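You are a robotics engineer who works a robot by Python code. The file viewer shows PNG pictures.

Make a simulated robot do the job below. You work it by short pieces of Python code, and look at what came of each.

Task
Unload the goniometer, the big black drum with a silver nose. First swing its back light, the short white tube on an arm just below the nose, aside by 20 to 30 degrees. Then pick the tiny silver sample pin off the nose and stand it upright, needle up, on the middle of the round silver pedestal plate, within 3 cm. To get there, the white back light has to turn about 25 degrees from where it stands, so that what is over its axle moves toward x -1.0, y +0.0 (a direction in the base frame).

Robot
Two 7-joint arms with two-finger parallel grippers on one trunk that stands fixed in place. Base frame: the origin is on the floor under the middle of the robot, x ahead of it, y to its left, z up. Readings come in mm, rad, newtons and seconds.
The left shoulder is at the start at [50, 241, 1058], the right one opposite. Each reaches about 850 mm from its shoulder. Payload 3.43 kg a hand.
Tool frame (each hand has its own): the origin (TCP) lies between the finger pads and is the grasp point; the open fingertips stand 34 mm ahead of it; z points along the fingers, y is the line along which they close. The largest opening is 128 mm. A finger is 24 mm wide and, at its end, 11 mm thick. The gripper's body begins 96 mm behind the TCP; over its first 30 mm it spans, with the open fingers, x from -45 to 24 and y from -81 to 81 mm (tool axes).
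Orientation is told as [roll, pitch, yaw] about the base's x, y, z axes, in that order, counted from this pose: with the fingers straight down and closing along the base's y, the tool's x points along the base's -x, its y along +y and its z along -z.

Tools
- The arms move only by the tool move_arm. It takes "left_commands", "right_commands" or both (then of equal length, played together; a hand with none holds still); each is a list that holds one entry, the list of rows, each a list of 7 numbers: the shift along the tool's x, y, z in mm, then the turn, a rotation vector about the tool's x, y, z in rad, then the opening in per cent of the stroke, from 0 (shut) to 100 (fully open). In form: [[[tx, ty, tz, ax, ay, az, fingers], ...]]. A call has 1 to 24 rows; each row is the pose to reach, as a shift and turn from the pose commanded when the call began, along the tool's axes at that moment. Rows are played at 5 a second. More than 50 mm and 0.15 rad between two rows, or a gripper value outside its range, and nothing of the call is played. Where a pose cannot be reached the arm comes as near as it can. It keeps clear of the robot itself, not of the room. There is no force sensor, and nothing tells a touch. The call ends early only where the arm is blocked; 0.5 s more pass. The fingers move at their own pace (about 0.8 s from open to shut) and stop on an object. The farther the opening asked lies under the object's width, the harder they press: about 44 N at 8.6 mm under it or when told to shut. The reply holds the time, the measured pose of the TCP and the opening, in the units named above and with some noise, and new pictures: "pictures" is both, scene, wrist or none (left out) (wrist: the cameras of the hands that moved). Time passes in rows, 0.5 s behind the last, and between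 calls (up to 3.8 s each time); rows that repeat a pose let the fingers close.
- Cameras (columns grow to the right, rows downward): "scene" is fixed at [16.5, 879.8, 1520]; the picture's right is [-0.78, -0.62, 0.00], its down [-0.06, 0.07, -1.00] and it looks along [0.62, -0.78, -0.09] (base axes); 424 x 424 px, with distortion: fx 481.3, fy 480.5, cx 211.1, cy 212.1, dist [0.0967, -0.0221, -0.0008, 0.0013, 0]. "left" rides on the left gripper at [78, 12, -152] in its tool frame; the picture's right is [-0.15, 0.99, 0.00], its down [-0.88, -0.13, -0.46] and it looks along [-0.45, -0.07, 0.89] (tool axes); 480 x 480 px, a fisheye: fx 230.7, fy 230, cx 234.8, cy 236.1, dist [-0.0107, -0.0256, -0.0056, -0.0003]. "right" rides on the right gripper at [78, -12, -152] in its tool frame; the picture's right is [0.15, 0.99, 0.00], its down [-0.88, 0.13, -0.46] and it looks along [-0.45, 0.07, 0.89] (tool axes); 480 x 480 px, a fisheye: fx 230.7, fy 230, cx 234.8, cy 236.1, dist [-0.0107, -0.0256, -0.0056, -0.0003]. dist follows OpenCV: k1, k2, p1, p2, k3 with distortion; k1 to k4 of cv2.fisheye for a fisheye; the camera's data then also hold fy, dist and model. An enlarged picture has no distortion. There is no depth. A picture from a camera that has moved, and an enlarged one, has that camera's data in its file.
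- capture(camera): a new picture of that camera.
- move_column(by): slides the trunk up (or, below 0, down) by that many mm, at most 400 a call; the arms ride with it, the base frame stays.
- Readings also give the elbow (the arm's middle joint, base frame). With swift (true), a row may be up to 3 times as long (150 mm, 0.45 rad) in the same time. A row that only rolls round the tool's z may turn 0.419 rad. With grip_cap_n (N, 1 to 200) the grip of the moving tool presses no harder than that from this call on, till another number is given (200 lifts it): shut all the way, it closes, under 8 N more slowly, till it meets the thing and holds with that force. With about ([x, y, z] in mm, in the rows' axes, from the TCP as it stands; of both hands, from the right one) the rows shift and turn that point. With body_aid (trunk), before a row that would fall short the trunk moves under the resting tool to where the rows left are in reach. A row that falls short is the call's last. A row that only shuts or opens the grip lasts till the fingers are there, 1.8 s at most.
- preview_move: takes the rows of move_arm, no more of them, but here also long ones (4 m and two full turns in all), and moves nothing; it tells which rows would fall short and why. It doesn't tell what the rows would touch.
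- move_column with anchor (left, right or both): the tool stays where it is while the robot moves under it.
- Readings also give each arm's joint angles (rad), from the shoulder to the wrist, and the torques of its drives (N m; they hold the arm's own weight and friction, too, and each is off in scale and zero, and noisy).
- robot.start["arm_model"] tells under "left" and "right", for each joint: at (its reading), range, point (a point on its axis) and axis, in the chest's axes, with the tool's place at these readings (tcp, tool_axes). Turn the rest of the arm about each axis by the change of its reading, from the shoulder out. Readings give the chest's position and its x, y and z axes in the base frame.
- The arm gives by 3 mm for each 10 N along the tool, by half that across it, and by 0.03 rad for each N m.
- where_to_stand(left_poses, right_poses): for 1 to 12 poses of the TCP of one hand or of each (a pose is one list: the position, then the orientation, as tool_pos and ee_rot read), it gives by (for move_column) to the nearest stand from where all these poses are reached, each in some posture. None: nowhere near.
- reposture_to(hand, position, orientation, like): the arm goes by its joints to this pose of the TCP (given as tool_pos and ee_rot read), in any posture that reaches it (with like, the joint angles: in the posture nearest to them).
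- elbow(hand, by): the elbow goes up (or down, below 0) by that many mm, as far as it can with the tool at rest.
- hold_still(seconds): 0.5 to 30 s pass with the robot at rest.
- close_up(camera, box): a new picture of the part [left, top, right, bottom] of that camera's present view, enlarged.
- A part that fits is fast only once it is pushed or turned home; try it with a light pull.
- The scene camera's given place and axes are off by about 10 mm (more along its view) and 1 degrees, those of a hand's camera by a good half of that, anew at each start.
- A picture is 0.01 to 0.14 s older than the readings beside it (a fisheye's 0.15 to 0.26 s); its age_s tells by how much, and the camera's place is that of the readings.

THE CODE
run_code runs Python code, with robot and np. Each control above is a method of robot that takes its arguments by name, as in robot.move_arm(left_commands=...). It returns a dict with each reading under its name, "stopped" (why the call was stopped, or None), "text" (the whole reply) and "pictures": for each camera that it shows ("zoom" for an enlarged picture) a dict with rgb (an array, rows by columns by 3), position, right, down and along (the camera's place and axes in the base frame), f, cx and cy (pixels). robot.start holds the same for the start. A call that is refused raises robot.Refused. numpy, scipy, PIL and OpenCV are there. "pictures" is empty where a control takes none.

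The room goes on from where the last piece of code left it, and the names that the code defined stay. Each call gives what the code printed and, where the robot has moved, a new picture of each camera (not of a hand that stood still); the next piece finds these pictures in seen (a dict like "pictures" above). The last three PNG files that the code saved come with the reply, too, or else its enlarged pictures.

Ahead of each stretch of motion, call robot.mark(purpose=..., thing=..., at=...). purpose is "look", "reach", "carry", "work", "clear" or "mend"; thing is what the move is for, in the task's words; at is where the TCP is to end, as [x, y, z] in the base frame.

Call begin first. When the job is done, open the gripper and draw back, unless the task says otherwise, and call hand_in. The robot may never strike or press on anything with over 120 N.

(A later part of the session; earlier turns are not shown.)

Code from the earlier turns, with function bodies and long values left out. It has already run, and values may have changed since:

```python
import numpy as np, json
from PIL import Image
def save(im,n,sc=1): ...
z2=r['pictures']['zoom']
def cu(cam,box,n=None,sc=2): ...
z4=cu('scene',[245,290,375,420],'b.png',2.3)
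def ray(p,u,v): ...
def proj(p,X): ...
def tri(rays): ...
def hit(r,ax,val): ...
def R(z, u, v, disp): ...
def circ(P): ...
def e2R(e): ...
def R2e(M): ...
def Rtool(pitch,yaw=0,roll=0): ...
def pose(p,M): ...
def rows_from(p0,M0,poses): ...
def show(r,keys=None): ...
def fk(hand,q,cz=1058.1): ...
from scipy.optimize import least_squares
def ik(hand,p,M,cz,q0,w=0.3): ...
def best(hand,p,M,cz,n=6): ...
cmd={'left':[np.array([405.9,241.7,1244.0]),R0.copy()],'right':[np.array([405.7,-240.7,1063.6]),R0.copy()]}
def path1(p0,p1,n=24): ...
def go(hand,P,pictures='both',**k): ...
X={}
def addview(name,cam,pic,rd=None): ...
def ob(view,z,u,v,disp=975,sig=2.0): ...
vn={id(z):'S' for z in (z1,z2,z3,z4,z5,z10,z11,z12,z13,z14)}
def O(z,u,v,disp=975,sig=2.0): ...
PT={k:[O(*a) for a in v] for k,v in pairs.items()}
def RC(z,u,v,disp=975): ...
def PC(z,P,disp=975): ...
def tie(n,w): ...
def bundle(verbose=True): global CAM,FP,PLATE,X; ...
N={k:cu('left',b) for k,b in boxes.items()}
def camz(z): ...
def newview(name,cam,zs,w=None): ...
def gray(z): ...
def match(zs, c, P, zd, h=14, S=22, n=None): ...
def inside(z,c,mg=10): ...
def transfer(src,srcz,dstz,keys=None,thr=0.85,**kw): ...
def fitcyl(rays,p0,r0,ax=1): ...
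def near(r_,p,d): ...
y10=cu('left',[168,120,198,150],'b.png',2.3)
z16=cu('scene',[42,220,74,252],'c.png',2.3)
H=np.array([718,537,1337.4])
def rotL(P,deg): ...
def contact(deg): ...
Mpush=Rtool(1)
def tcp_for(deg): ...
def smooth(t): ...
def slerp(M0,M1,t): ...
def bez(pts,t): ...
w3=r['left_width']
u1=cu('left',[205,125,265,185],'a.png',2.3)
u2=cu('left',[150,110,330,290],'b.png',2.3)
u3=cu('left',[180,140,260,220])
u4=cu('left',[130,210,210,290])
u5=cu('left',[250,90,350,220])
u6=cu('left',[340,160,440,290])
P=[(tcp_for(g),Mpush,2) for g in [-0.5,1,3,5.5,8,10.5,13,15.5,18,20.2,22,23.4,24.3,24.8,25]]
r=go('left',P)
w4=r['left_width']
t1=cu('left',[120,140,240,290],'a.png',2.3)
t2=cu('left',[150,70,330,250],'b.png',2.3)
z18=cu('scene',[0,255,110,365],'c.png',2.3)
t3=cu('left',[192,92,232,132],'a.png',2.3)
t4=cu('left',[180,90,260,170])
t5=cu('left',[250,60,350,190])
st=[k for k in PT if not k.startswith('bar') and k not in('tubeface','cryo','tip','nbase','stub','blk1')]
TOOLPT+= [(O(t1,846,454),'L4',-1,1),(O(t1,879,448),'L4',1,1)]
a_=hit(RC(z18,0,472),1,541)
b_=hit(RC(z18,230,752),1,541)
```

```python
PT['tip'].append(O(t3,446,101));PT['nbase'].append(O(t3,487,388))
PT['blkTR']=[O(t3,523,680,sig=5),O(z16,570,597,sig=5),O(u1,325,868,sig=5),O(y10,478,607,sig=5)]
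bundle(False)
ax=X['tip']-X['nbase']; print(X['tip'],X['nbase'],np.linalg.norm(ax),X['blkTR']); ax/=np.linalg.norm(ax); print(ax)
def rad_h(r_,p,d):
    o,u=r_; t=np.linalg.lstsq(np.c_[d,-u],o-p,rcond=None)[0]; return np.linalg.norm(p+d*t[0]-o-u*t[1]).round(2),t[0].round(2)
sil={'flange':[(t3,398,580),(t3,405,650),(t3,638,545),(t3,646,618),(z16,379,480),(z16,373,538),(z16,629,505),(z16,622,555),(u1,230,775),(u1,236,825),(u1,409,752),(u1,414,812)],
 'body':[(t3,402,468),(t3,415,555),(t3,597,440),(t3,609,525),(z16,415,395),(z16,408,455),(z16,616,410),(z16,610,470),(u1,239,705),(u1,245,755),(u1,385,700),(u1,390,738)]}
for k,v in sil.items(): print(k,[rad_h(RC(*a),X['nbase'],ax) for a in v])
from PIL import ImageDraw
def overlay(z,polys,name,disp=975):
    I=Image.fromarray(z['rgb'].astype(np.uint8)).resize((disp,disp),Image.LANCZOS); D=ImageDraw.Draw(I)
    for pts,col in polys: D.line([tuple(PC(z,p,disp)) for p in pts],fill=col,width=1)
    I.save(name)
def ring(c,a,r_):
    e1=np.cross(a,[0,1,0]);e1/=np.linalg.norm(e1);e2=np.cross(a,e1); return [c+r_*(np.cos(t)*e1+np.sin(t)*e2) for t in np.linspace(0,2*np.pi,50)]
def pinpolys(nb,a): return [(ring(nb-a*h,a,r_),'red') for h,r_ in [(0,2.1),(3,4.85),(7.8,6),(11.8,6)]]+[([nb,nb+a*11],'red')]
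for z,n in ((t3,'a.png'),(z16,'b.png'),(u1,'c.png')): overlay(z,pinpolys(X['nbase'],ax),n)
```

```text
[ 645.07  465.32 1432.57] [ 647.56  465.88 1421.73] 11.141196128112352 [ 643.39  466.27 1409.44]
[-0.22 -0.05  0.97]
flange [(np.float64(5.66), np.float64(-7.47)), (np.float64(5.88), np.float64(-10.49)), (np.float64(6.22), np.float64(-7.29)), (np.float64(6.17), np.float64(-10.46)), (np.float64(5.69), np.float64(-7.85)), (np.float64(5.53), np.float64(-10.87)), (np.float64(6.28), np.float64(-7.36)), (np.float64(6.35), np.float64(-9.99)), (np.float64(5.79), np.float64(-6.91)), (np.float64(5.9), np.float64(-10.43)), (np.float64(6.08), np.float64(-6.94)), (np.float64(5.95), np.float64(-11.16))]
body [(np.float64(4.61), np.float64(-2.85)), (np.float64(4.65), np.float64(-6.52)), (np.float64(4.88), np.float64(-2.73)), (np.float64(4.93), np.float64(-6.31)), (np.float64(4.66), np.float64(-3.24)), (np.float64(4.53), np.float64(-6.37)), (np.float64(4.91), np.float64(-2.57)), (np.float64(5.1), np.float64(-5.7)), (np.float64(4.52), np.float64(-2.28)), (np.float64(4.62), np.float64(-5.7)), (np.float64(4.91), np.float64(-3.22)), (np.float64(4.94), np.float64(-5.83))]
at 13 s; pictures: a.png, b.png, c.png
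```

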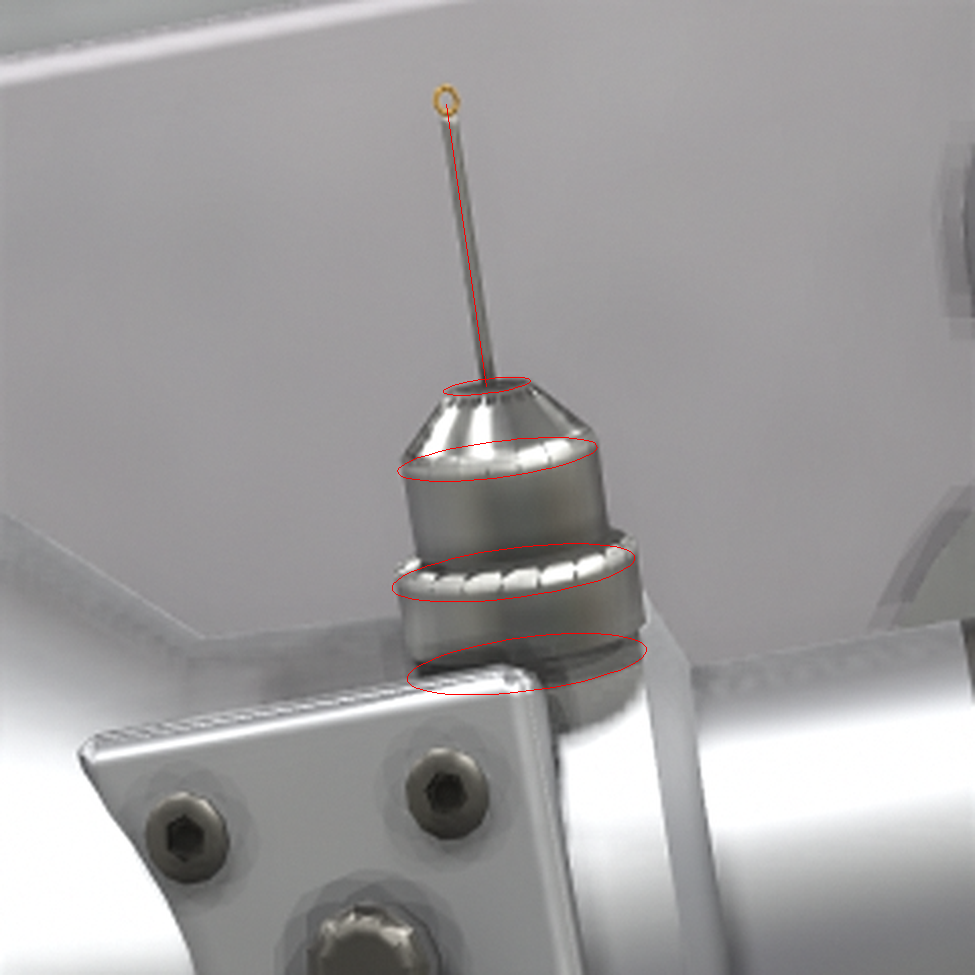

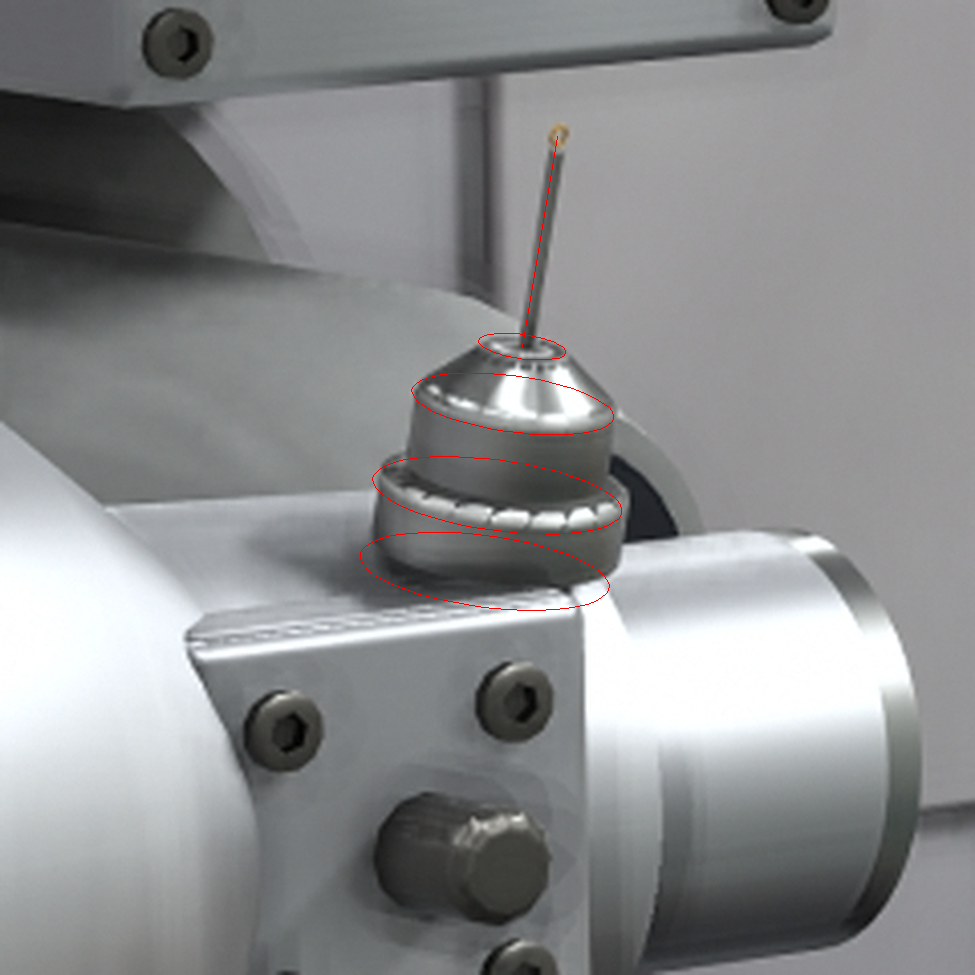

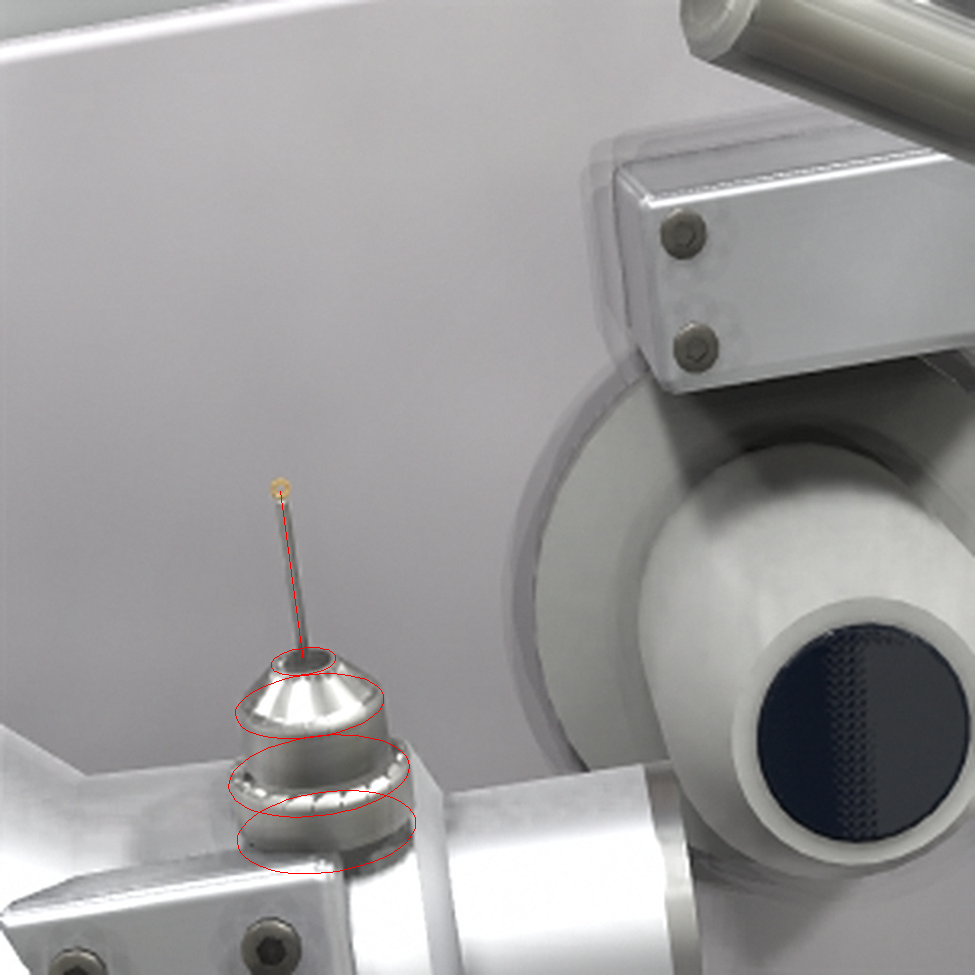

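```python
nose=fitcyl([RC(t2,*a) for a in [(20,363),(200,350),(110,635),(240,603)]]+[RC(z2,*a,848) for a in [(10,268),(100,269),(10,683),(130,654)]],[659,505,1398],24); print(nose)
c0=(X['topscrew']+X['botscrew'])/2; print(c0)
ca=np.array([c0[0],0,1398.3]); dy=np.array([0,1.,0])
for nm,a in [('t3 cone start',(t3,205,637)),('t3 cone',(t3,5,517)),('t3 neck',(t3,390,619)),('t3 neck end',(t3,648,595)),('t3 end cyl',(t3,700,662)),('t3 end',(t3,970,620)),('z16 cs',(z16,105,508)),('z16 cone',(z16,0,420)),('z16 neck',(z16,370,493)),('z16 end',(z16,700,537)),('u1 cs',(u1,85,775)),('u1 neck',(u1,228,762)),('u1 cone',(u1,0,727)),('t2 cone top',(t2,215,350)),('t2 low neck',(t2,350,538)),('t2 low neck end',(t2,408,527))]:
    print(nm,rad_h(RC(*a),ca,dy))
def f(x):
    nb=x[:3];a=np.r_[x[3:5],1];a/=np.linalg.norm(a);out=[]
    for k,rr_ in (('flange',x[5]),('body',x[6])):
        for q in sil[k]:
            o,u=RC(*q); n=np.cross(a,u); out.append(abs((o-nb)@n)/np.linalg.norm(n)-rr_)
    return np.r_[out,2*(nb-X['nbase']),2*np.cross(X['tip']-nb,a)]
rr=least_squares(f,np.r_[X['nbase'],-0.22,-0.03,6,4.8]); NB=rr.x[:3]; AX=np.r_[rr.x[3:5],1];AX/=np.linalg.norm(AX); print(NB,AX*100,rr.x[5:],np.abs(rr.fun).max())
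BASE=NB-10.8*AX; print(BASE)
def pinpolys(nb,a): return [(ring(nb-a*h,a,r_),'red') for h,r_ in [(0,2.1),(3,4.75),(7.2,6),(10.8,6)]]+[([nb,nb+a*11],'red')]
for z,n in ((t3,'a.png'),(z16,'b.png')): overlay(z,pinpolys(NB,AX),n)
```

```text
(array([ 657.15,  505.  , 1398.15]), array([-0.44,  0.9 ,  0.04]), np.float64(24.514536189081987), array([ 0.3 ,  0.17,  1.28, -0.41,  0.63, -1.09, -0.58, -0.3 ]))
[ 658.8   498.38 1398.5 ]
t3 cone start (np.float64(15.86), np.float64(483.2))
t3 cone (np.float64(22.48), np.float64(491.76))
t3 neck (np.float64(15.24), np.float64(473.63))
t3 neck end (np.float64(14.32), np.float64(460.33))
t3 end cyl (np.float64(10.98), np.float64(458.23))
t3 end (np.float64(10.77), np.float64(444.13))
z16 cs (np.float64(15.67), np.float64(480.63))
z16 cone (np.float64(20.57), np.float64(485.92))
z16 neck (np.float64(14.91), np.float64(465.79))
z16 end (np.float64(10.73), np.float64(447.01))
u1 cs (np.float64(16.03), np.float64(483.27))
u1 neck (np.float64(15.4), np.float64(473.24))
u1 cone (np.float64(20.06), np.float64(488.47))
t2 cone top (np.float64(23.59), np.float64(493.4))
t2 low neck (np.float64(14.84), np.float64(473.94))
t2 low neck end (np.float64(14.55), np.float64(461.05))
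[ 647.47  465.79 1421.7 ] [-21.12  -4.06  97.66] [5.95 4.77] 0.20337848559239102
[ 649.75  466.23 1411.16]
at 13 s; pictures: a.png, b.png
```

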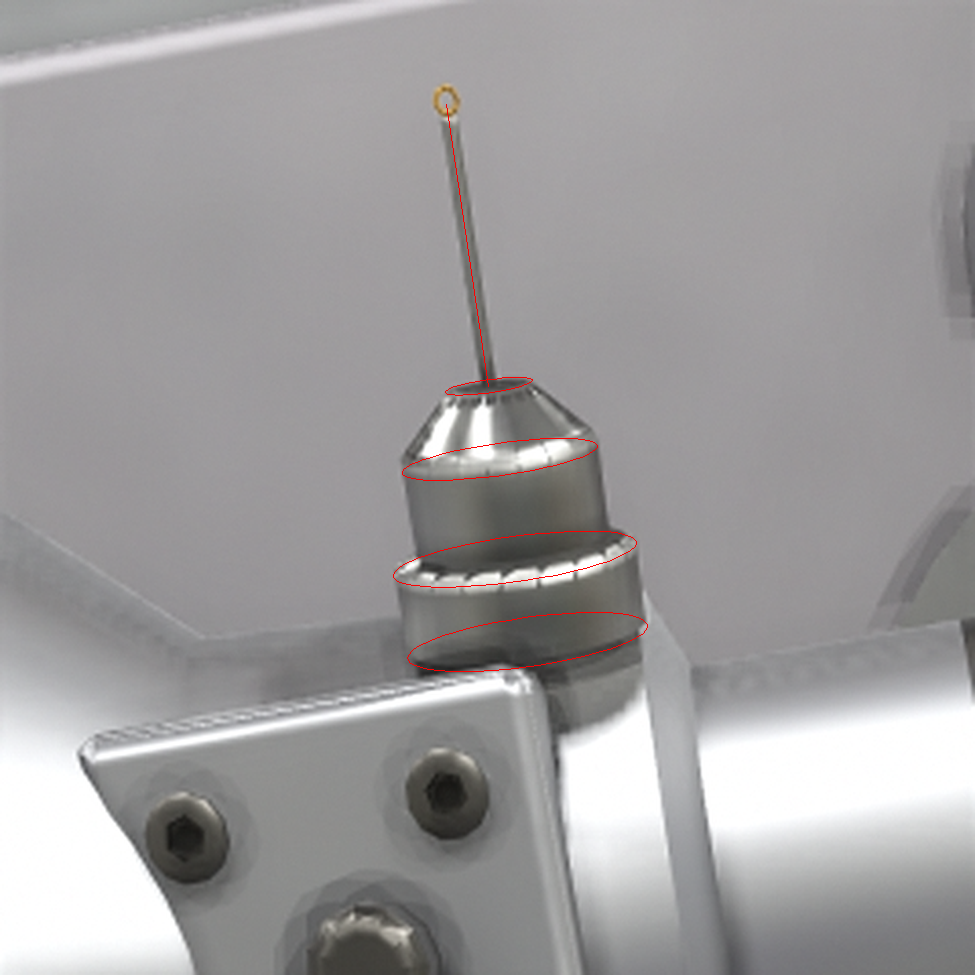

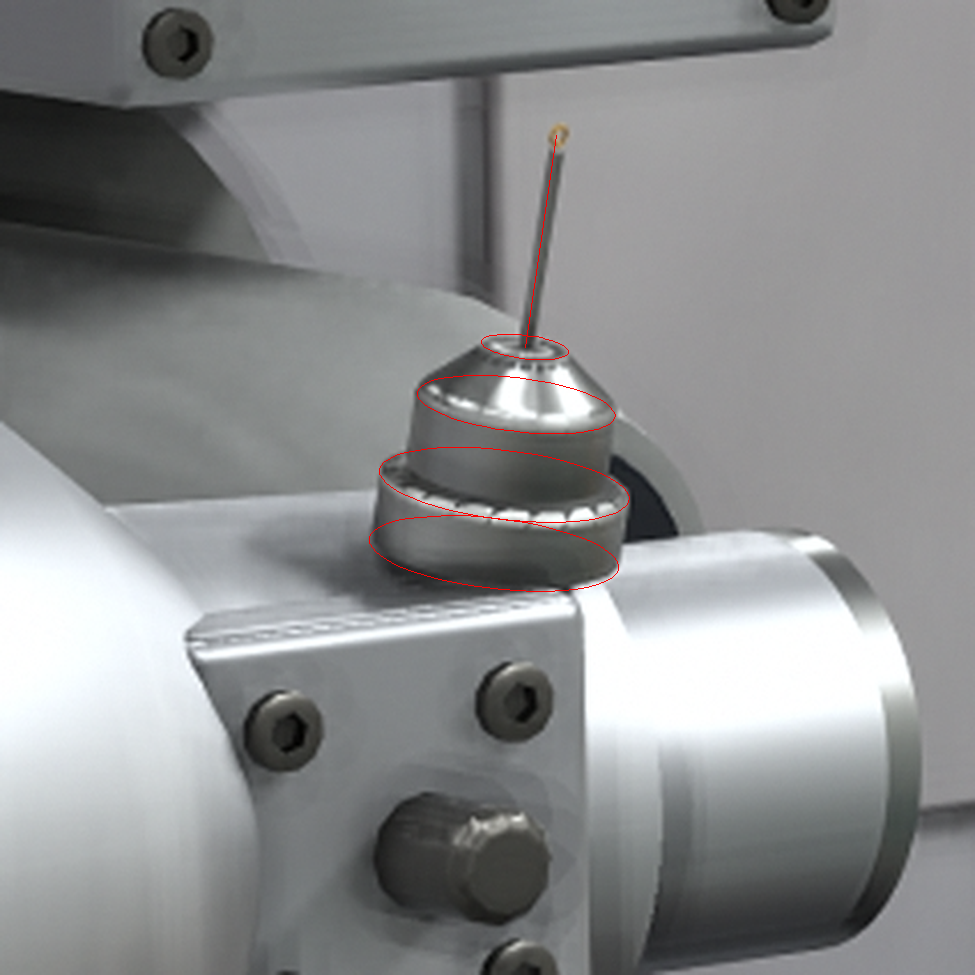

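```python
def grasp(yaw,th,h=2.6,ahead=4.5):
    # frame with 'up' = pin axis
    f_=np.array([np.cos(np.radians(yaw)),np.sin(np.radians(yaw)),0]); f_=f_-AX*(f_@AX); f_/=np.linalg.norm(f_)
    t=np.radians(th); z=f_*np.cos(t)-AX*np.sin(t); x=f_*np.sin(t)+AX*np.cos(t); M=np.c_[x,np.cross(z,x),z]
    return BASE+AX*h+x*11.8-z*(33.7-ahead),M
def nose_d(Pw):
    Rr=np.interp(Pw[:,1],[443,444,459.9,460,483,493.4,530],[0,10.9,11,14.4,15.9,23.6,25]); d=np.hypot(Pw[:,0]-658.8,Pw[:,2]-1398.3)-Rr
    q=np.abs(Pw-[651,478,1398.3])-[9.3,12.5,11.6]; db=np.linalg.norm(np.maximum(q,0),axis=1)+np.minimum(q.max(1),0)
    return np.minimum(d,db)
def fingers(p,M,w):
    G=np.array([[x,sg*(w/2+y),z] for x in(-12,) for y in np.linspace(0,11,6) for z in np.linspace(0,34,18) for sg in(-1,1)]); return p+G@M.T
for yaw in (0,10,18,25):
    p,M=grasp(yaw,16); print(yaw,p,np.degrees(np.arcsin(M[2,2])).round(1),[nose_d(fingers(p,M,w)).min().round(1) for w in (10,18,20,24)])
PCn=np.array([PLATE[0],PLATE[1],PLATE[2]])
print('plate radius',[np.linalg.norm((hit(RC(z4,*a),2,PLATE[2])-PCn)).round(1) for a in [(126,385),(852,440),(600,535),(480,279)]])
def place(yaw,th,d,h=2.6,ahead=4.5):
    M=Rtool(th,yaw); f_=np.array([np.cos(np.radians(yaw)),np.sin(np.radians(yaw)),0])
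    return PCn-f_*d+[0,0,h]+M[:,0]*11.8-M[:,2]*(33.7-ahead),M
for th in (14,16,18):
  for yaw in (-50,-54,-58,-62):
    out=[]
    for d in (0,5,10,15,20,25):
        out.append(robot.where_to_stand(left_poses=[pose(*place(yaw,th,d))])['by'])
    print(th,yaw,out)
```

```text
0 [ 620.85  465.55 1427.4 ] -3.8 [np.float64(0.4), np.float64(-1.8), np.float64(-2.5), np.float64(-3.9)]
10 [ 621.24  461.14 1427.3 ] -3.6 [np.float64(0.8), np.float64(-1.5), np.float64(-2.1), np.float64(-3.4)]
18 [ 622.1   457.71 1427.34] -3.7 [np.float64(0.8), np.float64(-0.4), np.float64(-0.9), np.float64(-1.9)]
25 [ 623.23  454.83 1427.46] -4.0 [np.float64(0.8), np.float64(1.2), np.float64(0.7), np.float64(-0.0)]
plate radius [np.float64(135.0), np.float64(135.0), np.float64(138.4), np.float64(134.6)]
14 -50 [None, None, 0.0, 0.0, 0.0, 0.0]
14 -54 [None, -100.0, 0.0, 0.0, 0.0, 0.0]
14 -58 [None, None, 0.0, 0.0, 0.0, 0.0]
14 -62 [None, None, None, 0.0, 0.0, 0.0]
16 -50 [None, None, 0.0, 0.0, 0.0, 0.0]
16 -54 [None, None, 0.0, 0.0, 0.0, 0.0]
16 -58 [None, None, 0.0, 0.0, 0.0, 0.0]
16 -62 [None, None, None, None, 0.0, 0.0]
18 -50 [None, None, None, 0.0, 0.0, 0.0]
18 -54 [None, None, 0.0, 0.0, 0.0, 0.0]
18 -58 [None, None, None, 0.0, 0.0, 0.0]
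18 -62 [None, None, None, None, 0.0, 0.0]
at 13 s; pictures: scene
```

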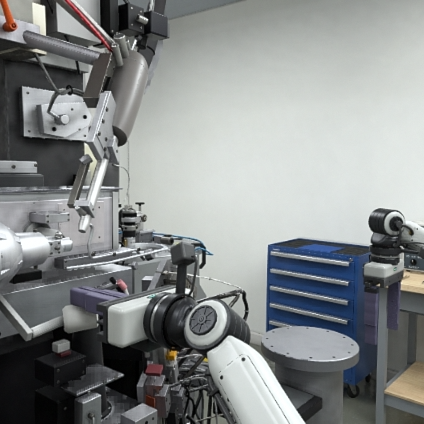

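```python
YAW,TH,HG,AH=28,16,4.0,5.5
pG,MG=grasp(YAW,TH,HG,AH); print(pG,[nose_d(fingers(pG,MG,w)).min().round(1) for w in (9,18,20,24)])
pP=pG-MG[:,2]*20
p0,M0=cmd['left']
P=[]
for t in [0.02,0.07,0.15,0.25,0.36,0.48,0.6,0.71,0.81,0.89,0.95,0.985,0.998,1.0]:
    P.append((bez([p0,p0+[-8,0,50],pP-MG[:,2]*40+[0,0,4],pP],t),slerp(M0,MG,smooth(np.clip((t-0.05)/0.9,0,1))),2 if t<0.1 else 15.6))
q=np.array(r['left_joint angles'])
for p,M,g in P:
    q,e=ik('left',p,M,1160,q); print(p,nose_d(fingers(p,M,g*1.28)).min().round(1),q,round(e,2))
pv=robot.preview_move(left_commands=[rows_from(p0,M0,P)])['text']; print(pv)
```

```text
[ 624.41  454.05 1428.84] [np.float64(1.9), np.float64(2.1), np.float64(1.8), np.float64(1.0)]
[ 584.67  457.96 1329.87] 73.2 [ 2.22  1.44 -1.71  1.81 -2.11  0.63  0.65] 0.0
[ 583.51  457.56 1337.48] 66.5 [ 2.24  1.43 -1.7   1.8  -2.09  0.65  0.64] 0.0
[ 581.83  456.13 1349.79] 56.1 [ 2.26  1.41 -1.69  1.8  -2.09  0.69  0.65] 0.0
[ 580.18  453.32 1365.08] 44.7 [ 2.28  1.37 -1.67  1.79 -2.13  0.77  0.71] 0.0
[ 579.2   449.47 1381.25] 35.8 [ 2.3   1.32 -1.66  1.79 -2.21  0.88  0.81] 0.0
[ 579.49  445.11 1397.41] 32.0 [ 2.33  1.24 -1.65  1.78 -2.28  1.02  0.9 ] 0.0
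[ 581.59  441.4  1411.25] 31.8 [ 2.34  1.15 -1.66  1.74 -2.34  1.14  0.98] 0.0
[ 585.43  439.32 1421.2 ] 29.7 [ 2.35  1.07 -1.66  1.69 -2.37  1.23  1.03] 0.0
[ 590.8   439.08 1427.46] 25.6 [ 2.36  1.02 -1.67  1.65 -2.39  1.28  1.06] 0.0
[ 596.53  440.36 1430.21] 20.8 [ 2.35  0.99 -1.68  1.61 -2.41  1.29  1.07] 0.0
[ 601.76  442.35 1430.82] 16.1 [ 2.35  0.97 -1.68  1.58 -2.41  1.29  1.07] 0.0
[ 605.19  443.96 1430.54] 12.9 [ 2.34  0.97 -1.68  1.57 -2.41  1.28  1.07] 0.0
[ 606.54  444.66 1430.32] 11.6 [ 2.34  0.97 -1.68  1.57 -2.41  1.27  1.07] 0.0
[ 606.75  444.77 1430.28] 11.3 [ 2.34  0.97 -1.68  1.56 -2.41  1.27  1.07] 0.0
every row is in reach
at 13 s; pictures: scene
```

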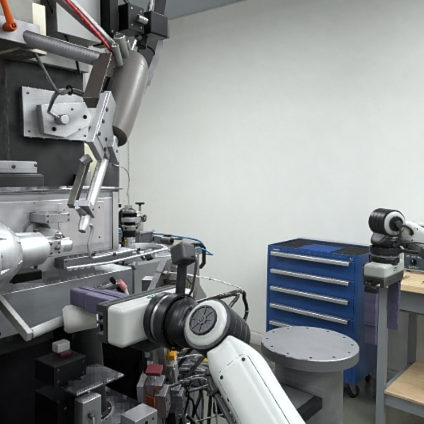

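```python
robot.mark(purpose='reach',thing='sample pin',at=[float(v) for v in pG])
r=go('left',P); V5=r['pictures']; w5=r['left_width']
g1=cu('left',[205,180,275,250],'a.png',2.3)
g2=cu('left',[140,100,340,300],'b.png',2.3)
z19=cu('scene',[40,205,110,275],'c.png',2.3); vn[id(z19)]='S'
```

```text
stopped None | pos [606.6, 443.3, 1429.7] err [-0.15 -1.47 -0.58] rot err [-0.   -0.03  0.02] w 20.1
 q [2.365, 0.962, -1.712, 1.555, -2.396, 1.26, 1.07] tq [9.98, -5.13, 5.2, -1.78, -0.92, -0.65, 0.07] elbow [189.1, 481.6, 1294.3] chest [0.0, 1.4, 1157.2]
at 16 s; pictures: scene, left, a.png, b.png, c.png
```

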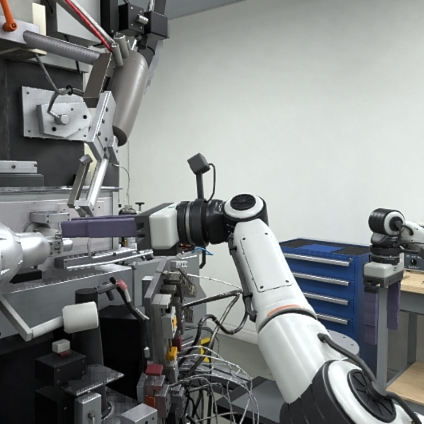

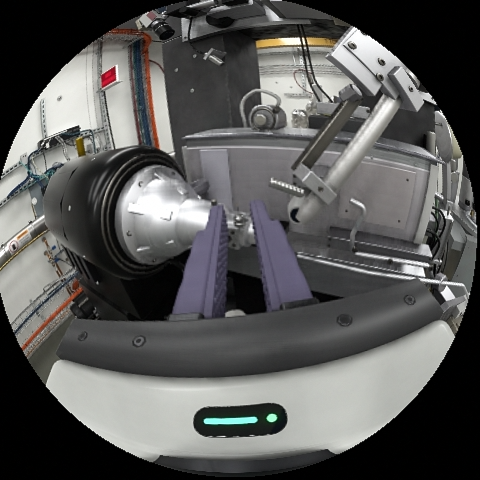

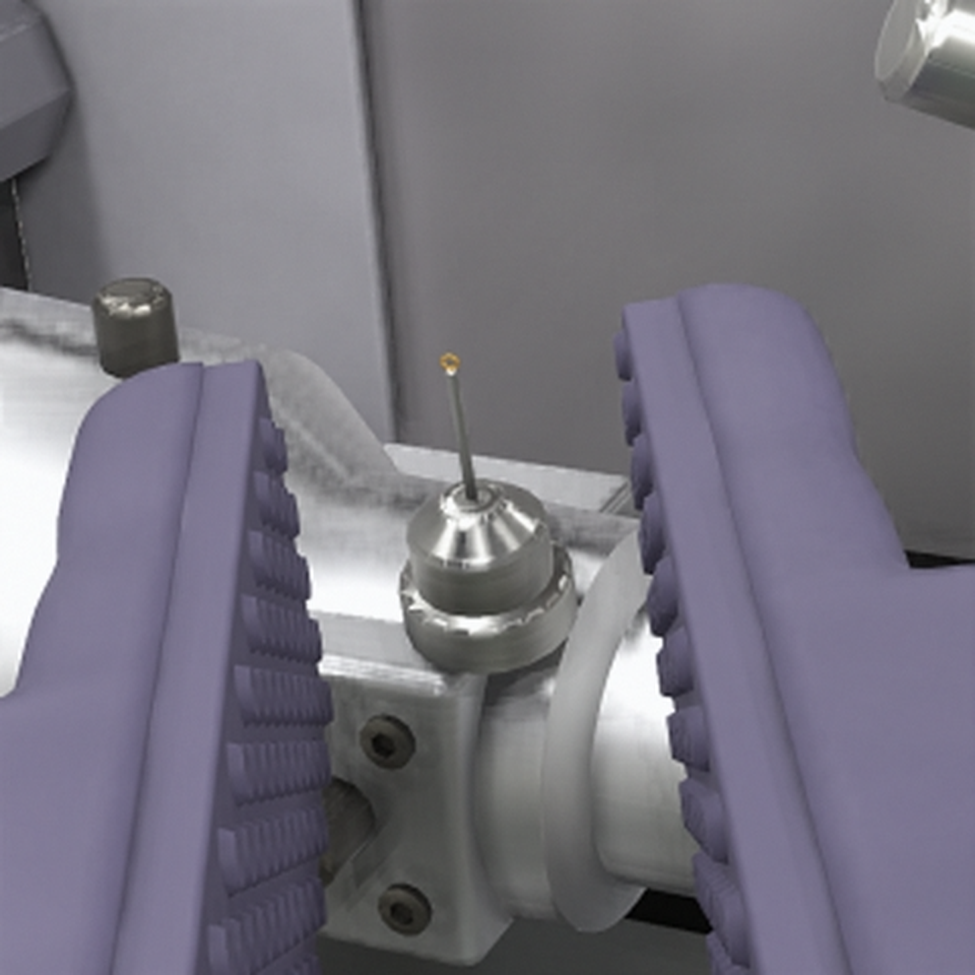

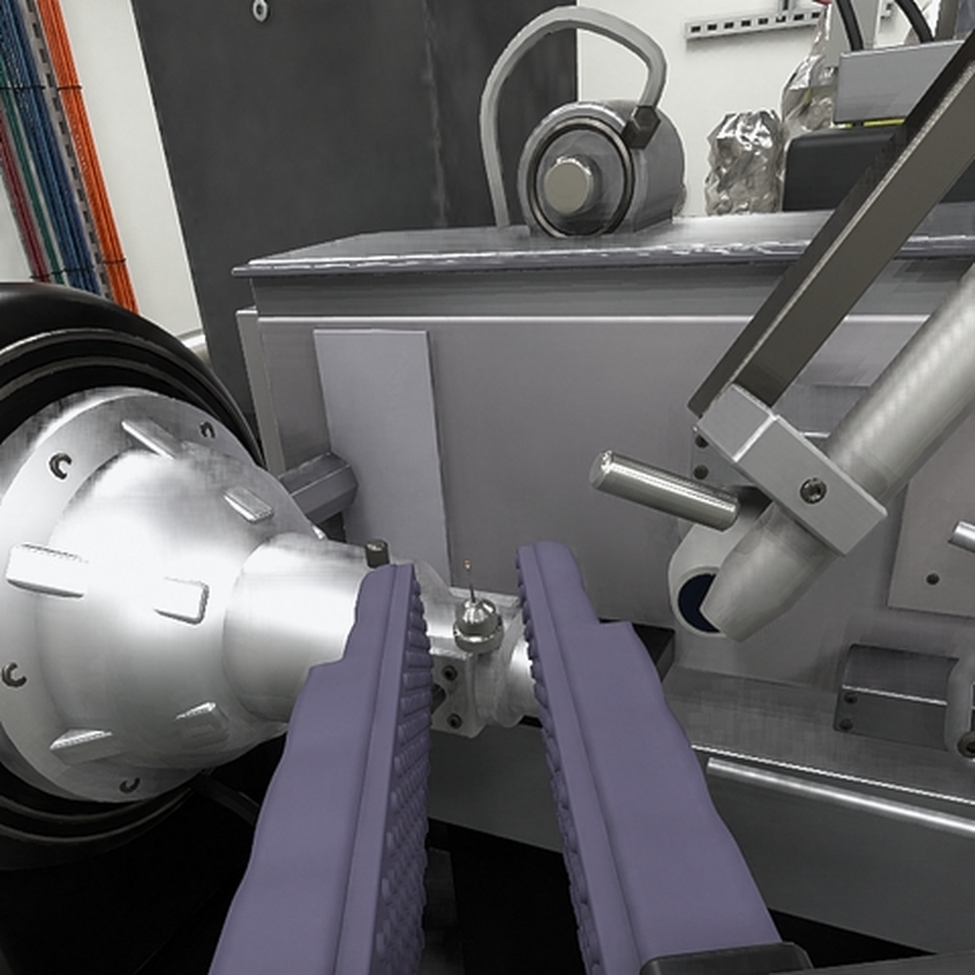

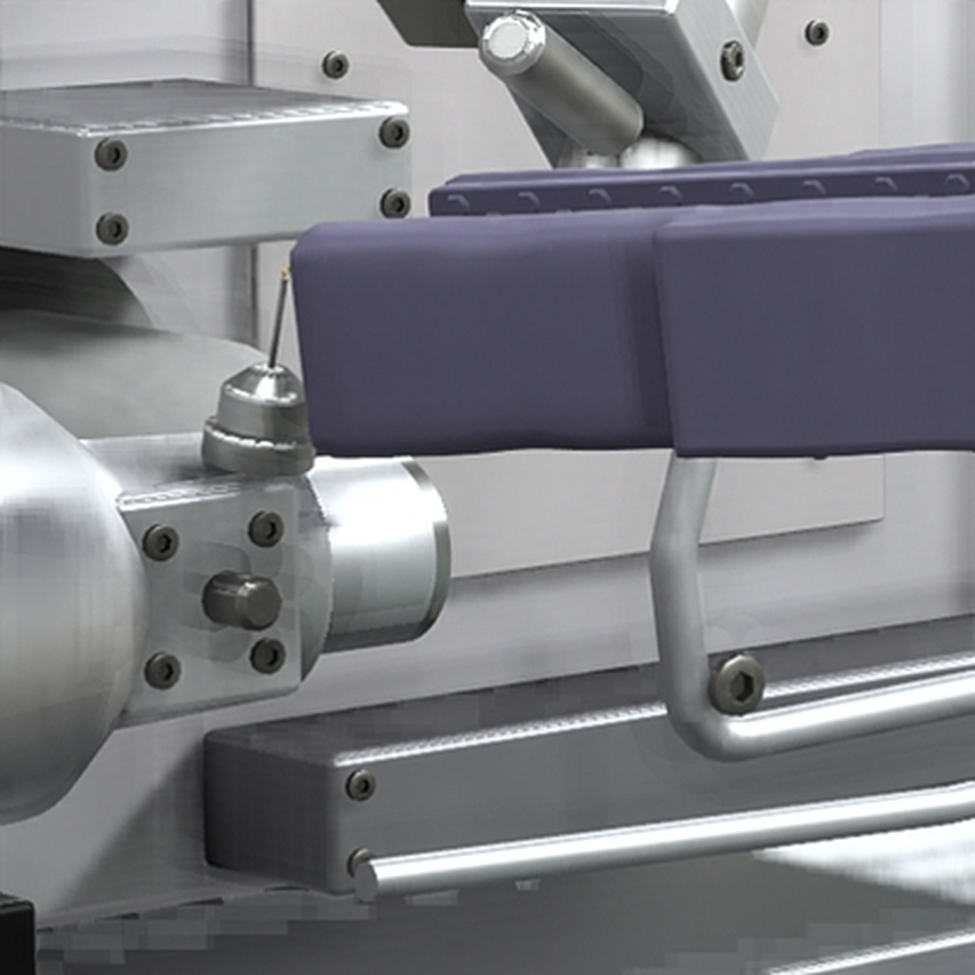

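```python
newview('L5','left',[g1,g2],w5)
PT['tip'].append(O(g1,449,363));PT['nbase'].append(O(g1,472,498));PT['UR'].append(O(g1,387,742));PT['LR'].append(O(g1,404,910));PT['topscrew'].append(O(g1,133,290,sig=4))
PT['p18'].append(O(g2,813,490));PT['sc2'].append(O(g2,701,472));PT['p17'].append(O(g2,849,698))
TOOLPT+=[(O(g1,259,362),'L5',-1,1),(O(g1,624,305),'L5',1,1),(O(z19,430,187),'L5',1,1),(O(z18,685,287),'L4',1,1)]
bundle()
tp,tR=CAM['L5'][2:]
NB2=X['nbase']+(NB-np.array([647.56,465.88,1421.73])); B2=NB2-10.8*AX
print('pin base in tool',tR.T@(B2-tp),'axis',tR.T@AX*100,'planned',MG.T@(BASE-pP),MG.T@AX*100)
def fpoly(tp,tR,w):
    out=[]
    for sg in(-1,1):
        for y in (w/2+1,w/2+10):
            out.append(([tp+tR@np.array(a) for a in [(11.7,sg*y,0),(11.7,sg*y,33.6),(-11.7,sg*y,33.6),(-11.7,sg*y,0)]],'yellow'))
    return out
overlay(z19,fpoly(tp,tR,w5)+pinpolys(NB2,AX),'a.png');overlay(g1,fpoly(tp,tR,w5)+pinpolys(NB2,AX),'b.png')
```

```text
L5 [ 605.27  443.83 1429.31] [  41.83   84.49 -110.35]
cost 28.54378805918241 585
scene [-0.1   0.61 -8.06] [-0.06 -0.56 -0.78] sd [1.99 1.6  2.36] [0.11 0.14 0.1 ]
left [-4.71  0.83 10.42] [-0.3   0.29  0.5 ] sd [0.41 0.59 0.79] [0.12 0.11 0.14]
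right [ 0.22  0.7  -0.84] [-0.05  0.03 -0.17] sd [3.13 2.73 2.51] [0.37 0.4  0.33]
 view L0 [-0.05  0.25 -0.6 ] [ 0.04 -0.01 -0.01]
 view R0 [-0.  0. -0.] [0. 0. 0.]
 view R1 [0.01 0.02 0.07] [-0.01 -0.01  0.02]
 view L2 [ 0.69 -0.15 -0.09] [-0.1  -0.04 -0.05]
 view L3 [-0.05  0.31 -1.09] [ 0.1  -0.03 -0.01]
 view L4 [-0.11 -0.15  0.86] [-0.08  0.06  0.05]
 view L5 [-0.43 -0.31  0.84] [-0.01  0.03 -0.02]
plate [ 641.76 -339.75 1029.13  118.11   -0.  ] [2.35 3.41 2.23 0.58 0.  ] finger [11.72  0.96 33.58]
tip [ 645.37  465.37 1432.26] sd [0.97 0.57 0.68] [0.6, 0.2, 0.4, 0.3, 0.1]
nbase [ 647.85  465.92 1421.4 ] sd [0.98 0.57 0.67] [0.9, 0.3, 1.2, 0.6, 0.5]
UL [ 641.36  483.87 1404.9 ] sd [1.   0.59 0.67] [0.5, 0.8, 0.5, 0.4]
UR [ 641.63  470.75 1405.01] sd [0.98 0.57 0.67] [0.3, 0.2, 0.1, 0.2, 0.1]
LL [ 641.53  483.74 1390.97] sd [1.01 0.58 0.67] [0.5, 0.4, 0.4, 0.2]
LR [ 641.61  470.79 1391.09] sd [0.99 0.56 0.67] [0.3, 0.4, 0.3, 0.1, 0.1]
knob [ 635.42  475.59 1398.02] sd [0.99 0.57 0.66] [0.6, 0.2, 0.2, 0.2]
topscrew [ 659.48  498.23 1427.51] sd [1.06 0.64 0.7 ] [0.3, 0.4, 0.5, 1.1]
barTL [ 600.7   541.64 1343.21] sd [0.99 0.71 0.77] [0.9, 0.2, 0.4]
barTR [ 600.82  534.3  1343.62] sd [1.01 0.7  0.78] [1.5, 0.6, 0.9]
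barBR [ 600.11  534.13 1330.55] sd [0.98 0.69 0.79] [0.7, 0.3, 0.2]
barBL [ 599.68  541.43 1330.25] sd [1.   0.71 0.8 ] [1.4, 0.2, 0.5]
rod [ 699.06  419.54 1350.33] sd [1.31 0.62 0.74] [0.3, 1.0, 0.3, 1.0]
cryo [ 665.21  413.08 1415.29] sd [2.52 1.26 1.14] [0.1, 0.1]
stub [ 645.9   435.4  1455.47] sd [1.35 0.63 0.75] [0.0, 0.0]
tubeface [ 589.81  438.22 1350.53] sd [2.79 0.98 1.72] [0.3, 0.1]
sc1 [ 729.01  433.89 1436.71] sd [1.41 0.66 0.74] [0.2, 0.4, 0.3]
sc2 [ 728.63  433.91 1427.81] sd [1.24 0.64 0.72] [0.1, 0.6, 0.6, 0.0, 0.1, 0.1]
tool [0.8, 0.1, 0.7, 0.3, 0.4, 0.3, 0.5, 0.4, 0.5, 0.7, 1.7, 0.4]
holes [0.0, 0.1, 0.2, 0.3, 0.3, 0.2, 0.2, 0.2, 0.1, 0.1, 0.1, 0.1, 0.2, 0.3, 0.1, 0.1, 0.0, 0.2, 0.3, 0.2, 0.2, 0.3, 0.2, 0.5, 0.3, 0.3, 0.3, 0.6, 0.2, 0.2, 0.2, 0.1, 0.3, 0.1, 0.2]
pin base in tool [-15.64  -0.16  51.86] axis [ 96.12  -0.05 -27.59] planned [-15.65  -0.    49.3 ] [ 96.13  -0.   -27.56]
at 16 s; pictures: a.png, b.png
```

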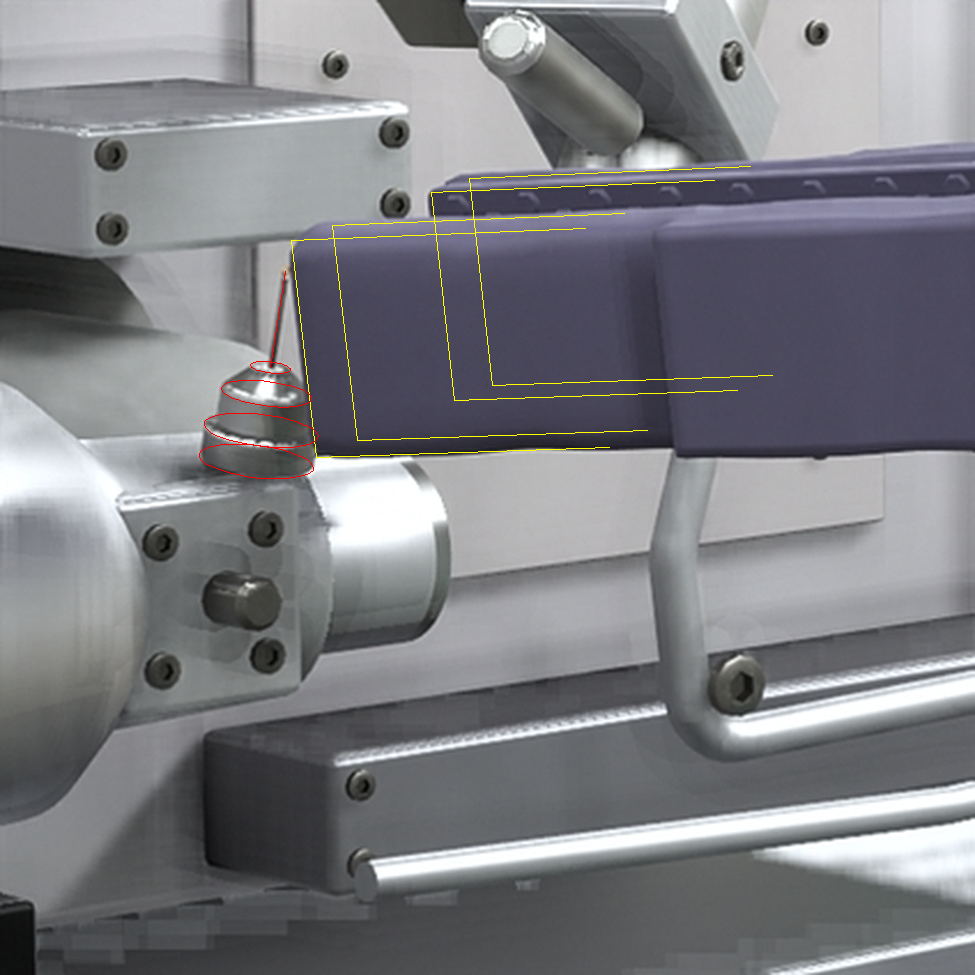

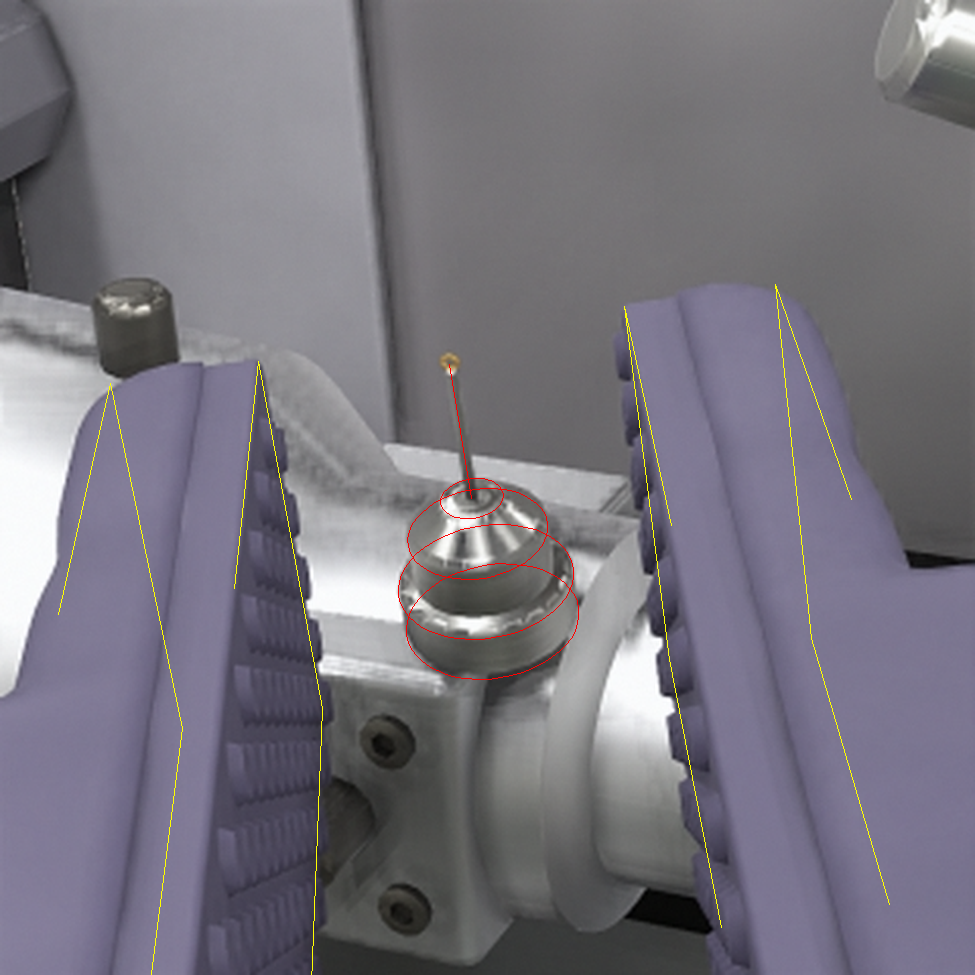

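```python
p0,M0=cmd['left']
dl=M0@np.array([-0.2,-0.15,22.3])
P=[(p0+dl*t,M0,15.6) for t in (0.12,0.36,0.62,0.83,0.95,1.0)]
robot.mark(purpose='reach',thing='sample pin',at=[float(v) for v in P[-1][0]])
r=go('left',P); w6=r['left_width']
h1=cu('left',[205,185,275,255],'a.png',2.3)
z20=cu('scene',[40,205,110,275],'b.png',2.3); vn[id(z20)]='S'
```

```text
stopped None | pos [627.1, 453.1, 1428.7] err [ 0.74 -2.13  0.24] rot err [-0.05  0.01  0.01] w 20.1
 q [2.353, 0.937, -1.745, 1.478, -2.396, 1.192, 1.068] tq [10.44, -5.09, 5.14, -1.56, -0.92, -0.61, 0.04] elbow [195.2, 479.3, 1294.6] chest [0.5, -0.5, 1156.9]
at 18 s; pictures: scene, left, a.png, b.png
```

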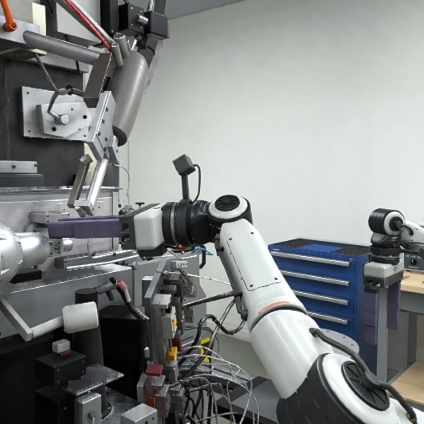

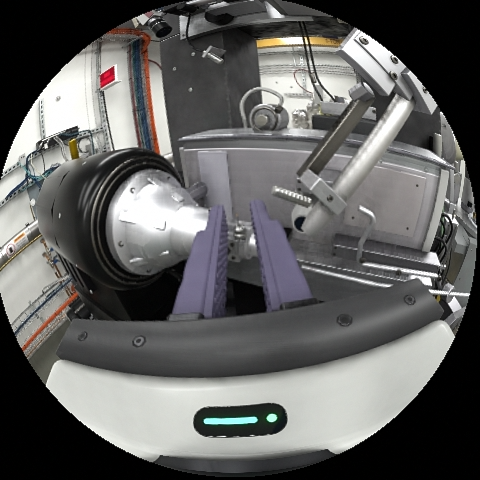

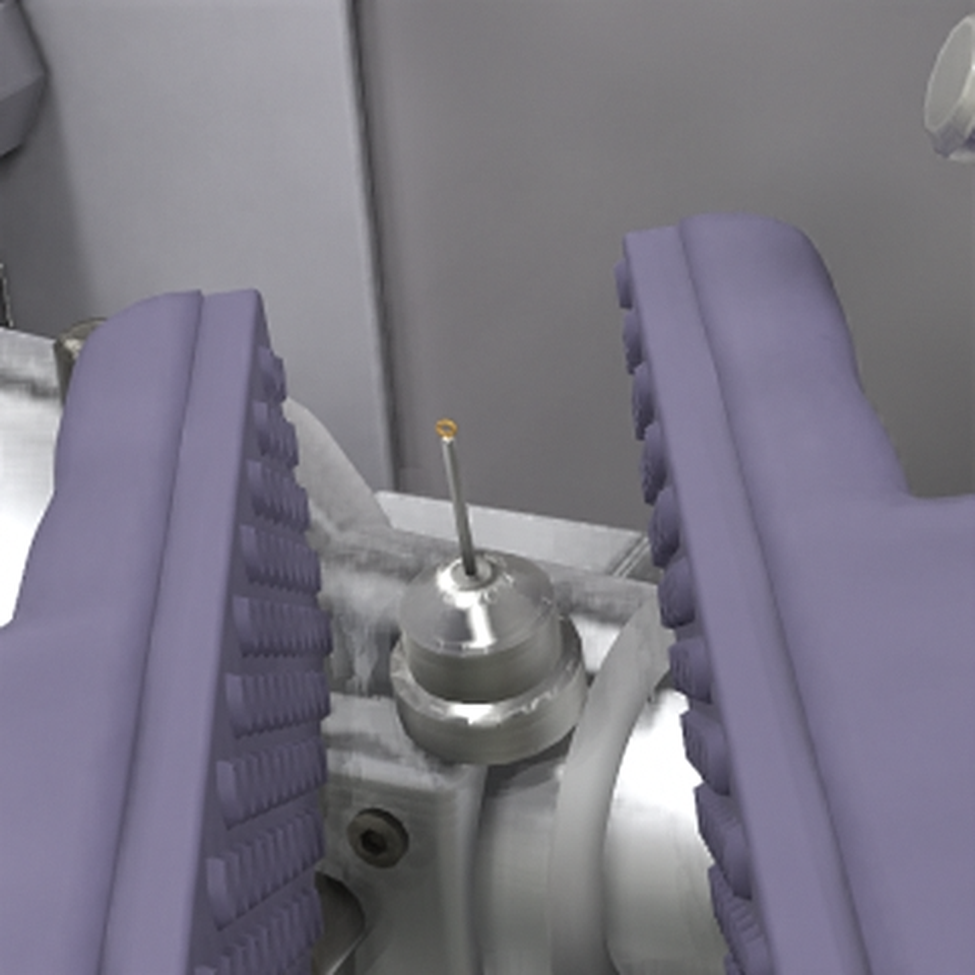

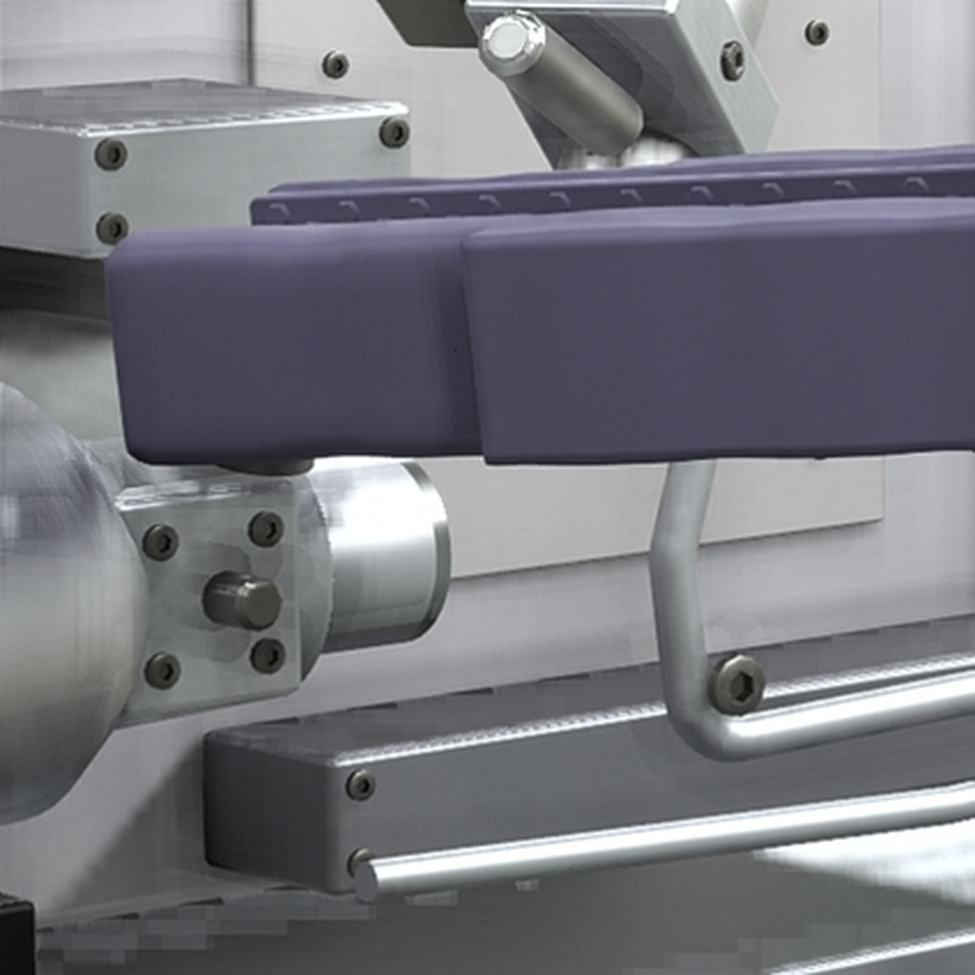

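```python
newview('L6','left',[h1],w6)
PT['tip'].append(O(h1,446,428));PT['nbase'].append(O(h1,471,573));PT['UR'].append(O(h1,377,838))
TOOLPT+=[(O(h1,256,290),'L6',-1,1),(O(h1,626,234),'L6',1,1),(O(z20,252,198),'L6',1,1)]
bundle(False)
tp,tR=CAM['L6'][2:]
NB2=X['nbase']+(NB-np.array([647.56,465.88,1421.73])); B2=NB2-10.8*AX
print(tp,'pin base in tool',tR.T@(B2-tp),'axis',tR.T@AX*100,'planned',MG.T@(BASE-pG))
overlay(z20,fpoly(tp,tR,w6)+pinpolys(NB2,AX),'a.png');overlay(h1,fpoly(tp,tR,w6)+pinpolys(NB2,AX),'b.png')
```

```text
L6 [ 626.74  452.25 1429.48] [  42.19   84.55 -110.06]
[ 625.25  452.97 1428.96] pin base in tool [-15.91  -0.82  29.89] axis [ 96.16  -0.05 -27.43] planned [-15.65  -0.    29.3 ]
at 18 s; pictures: a.png, b.png
```

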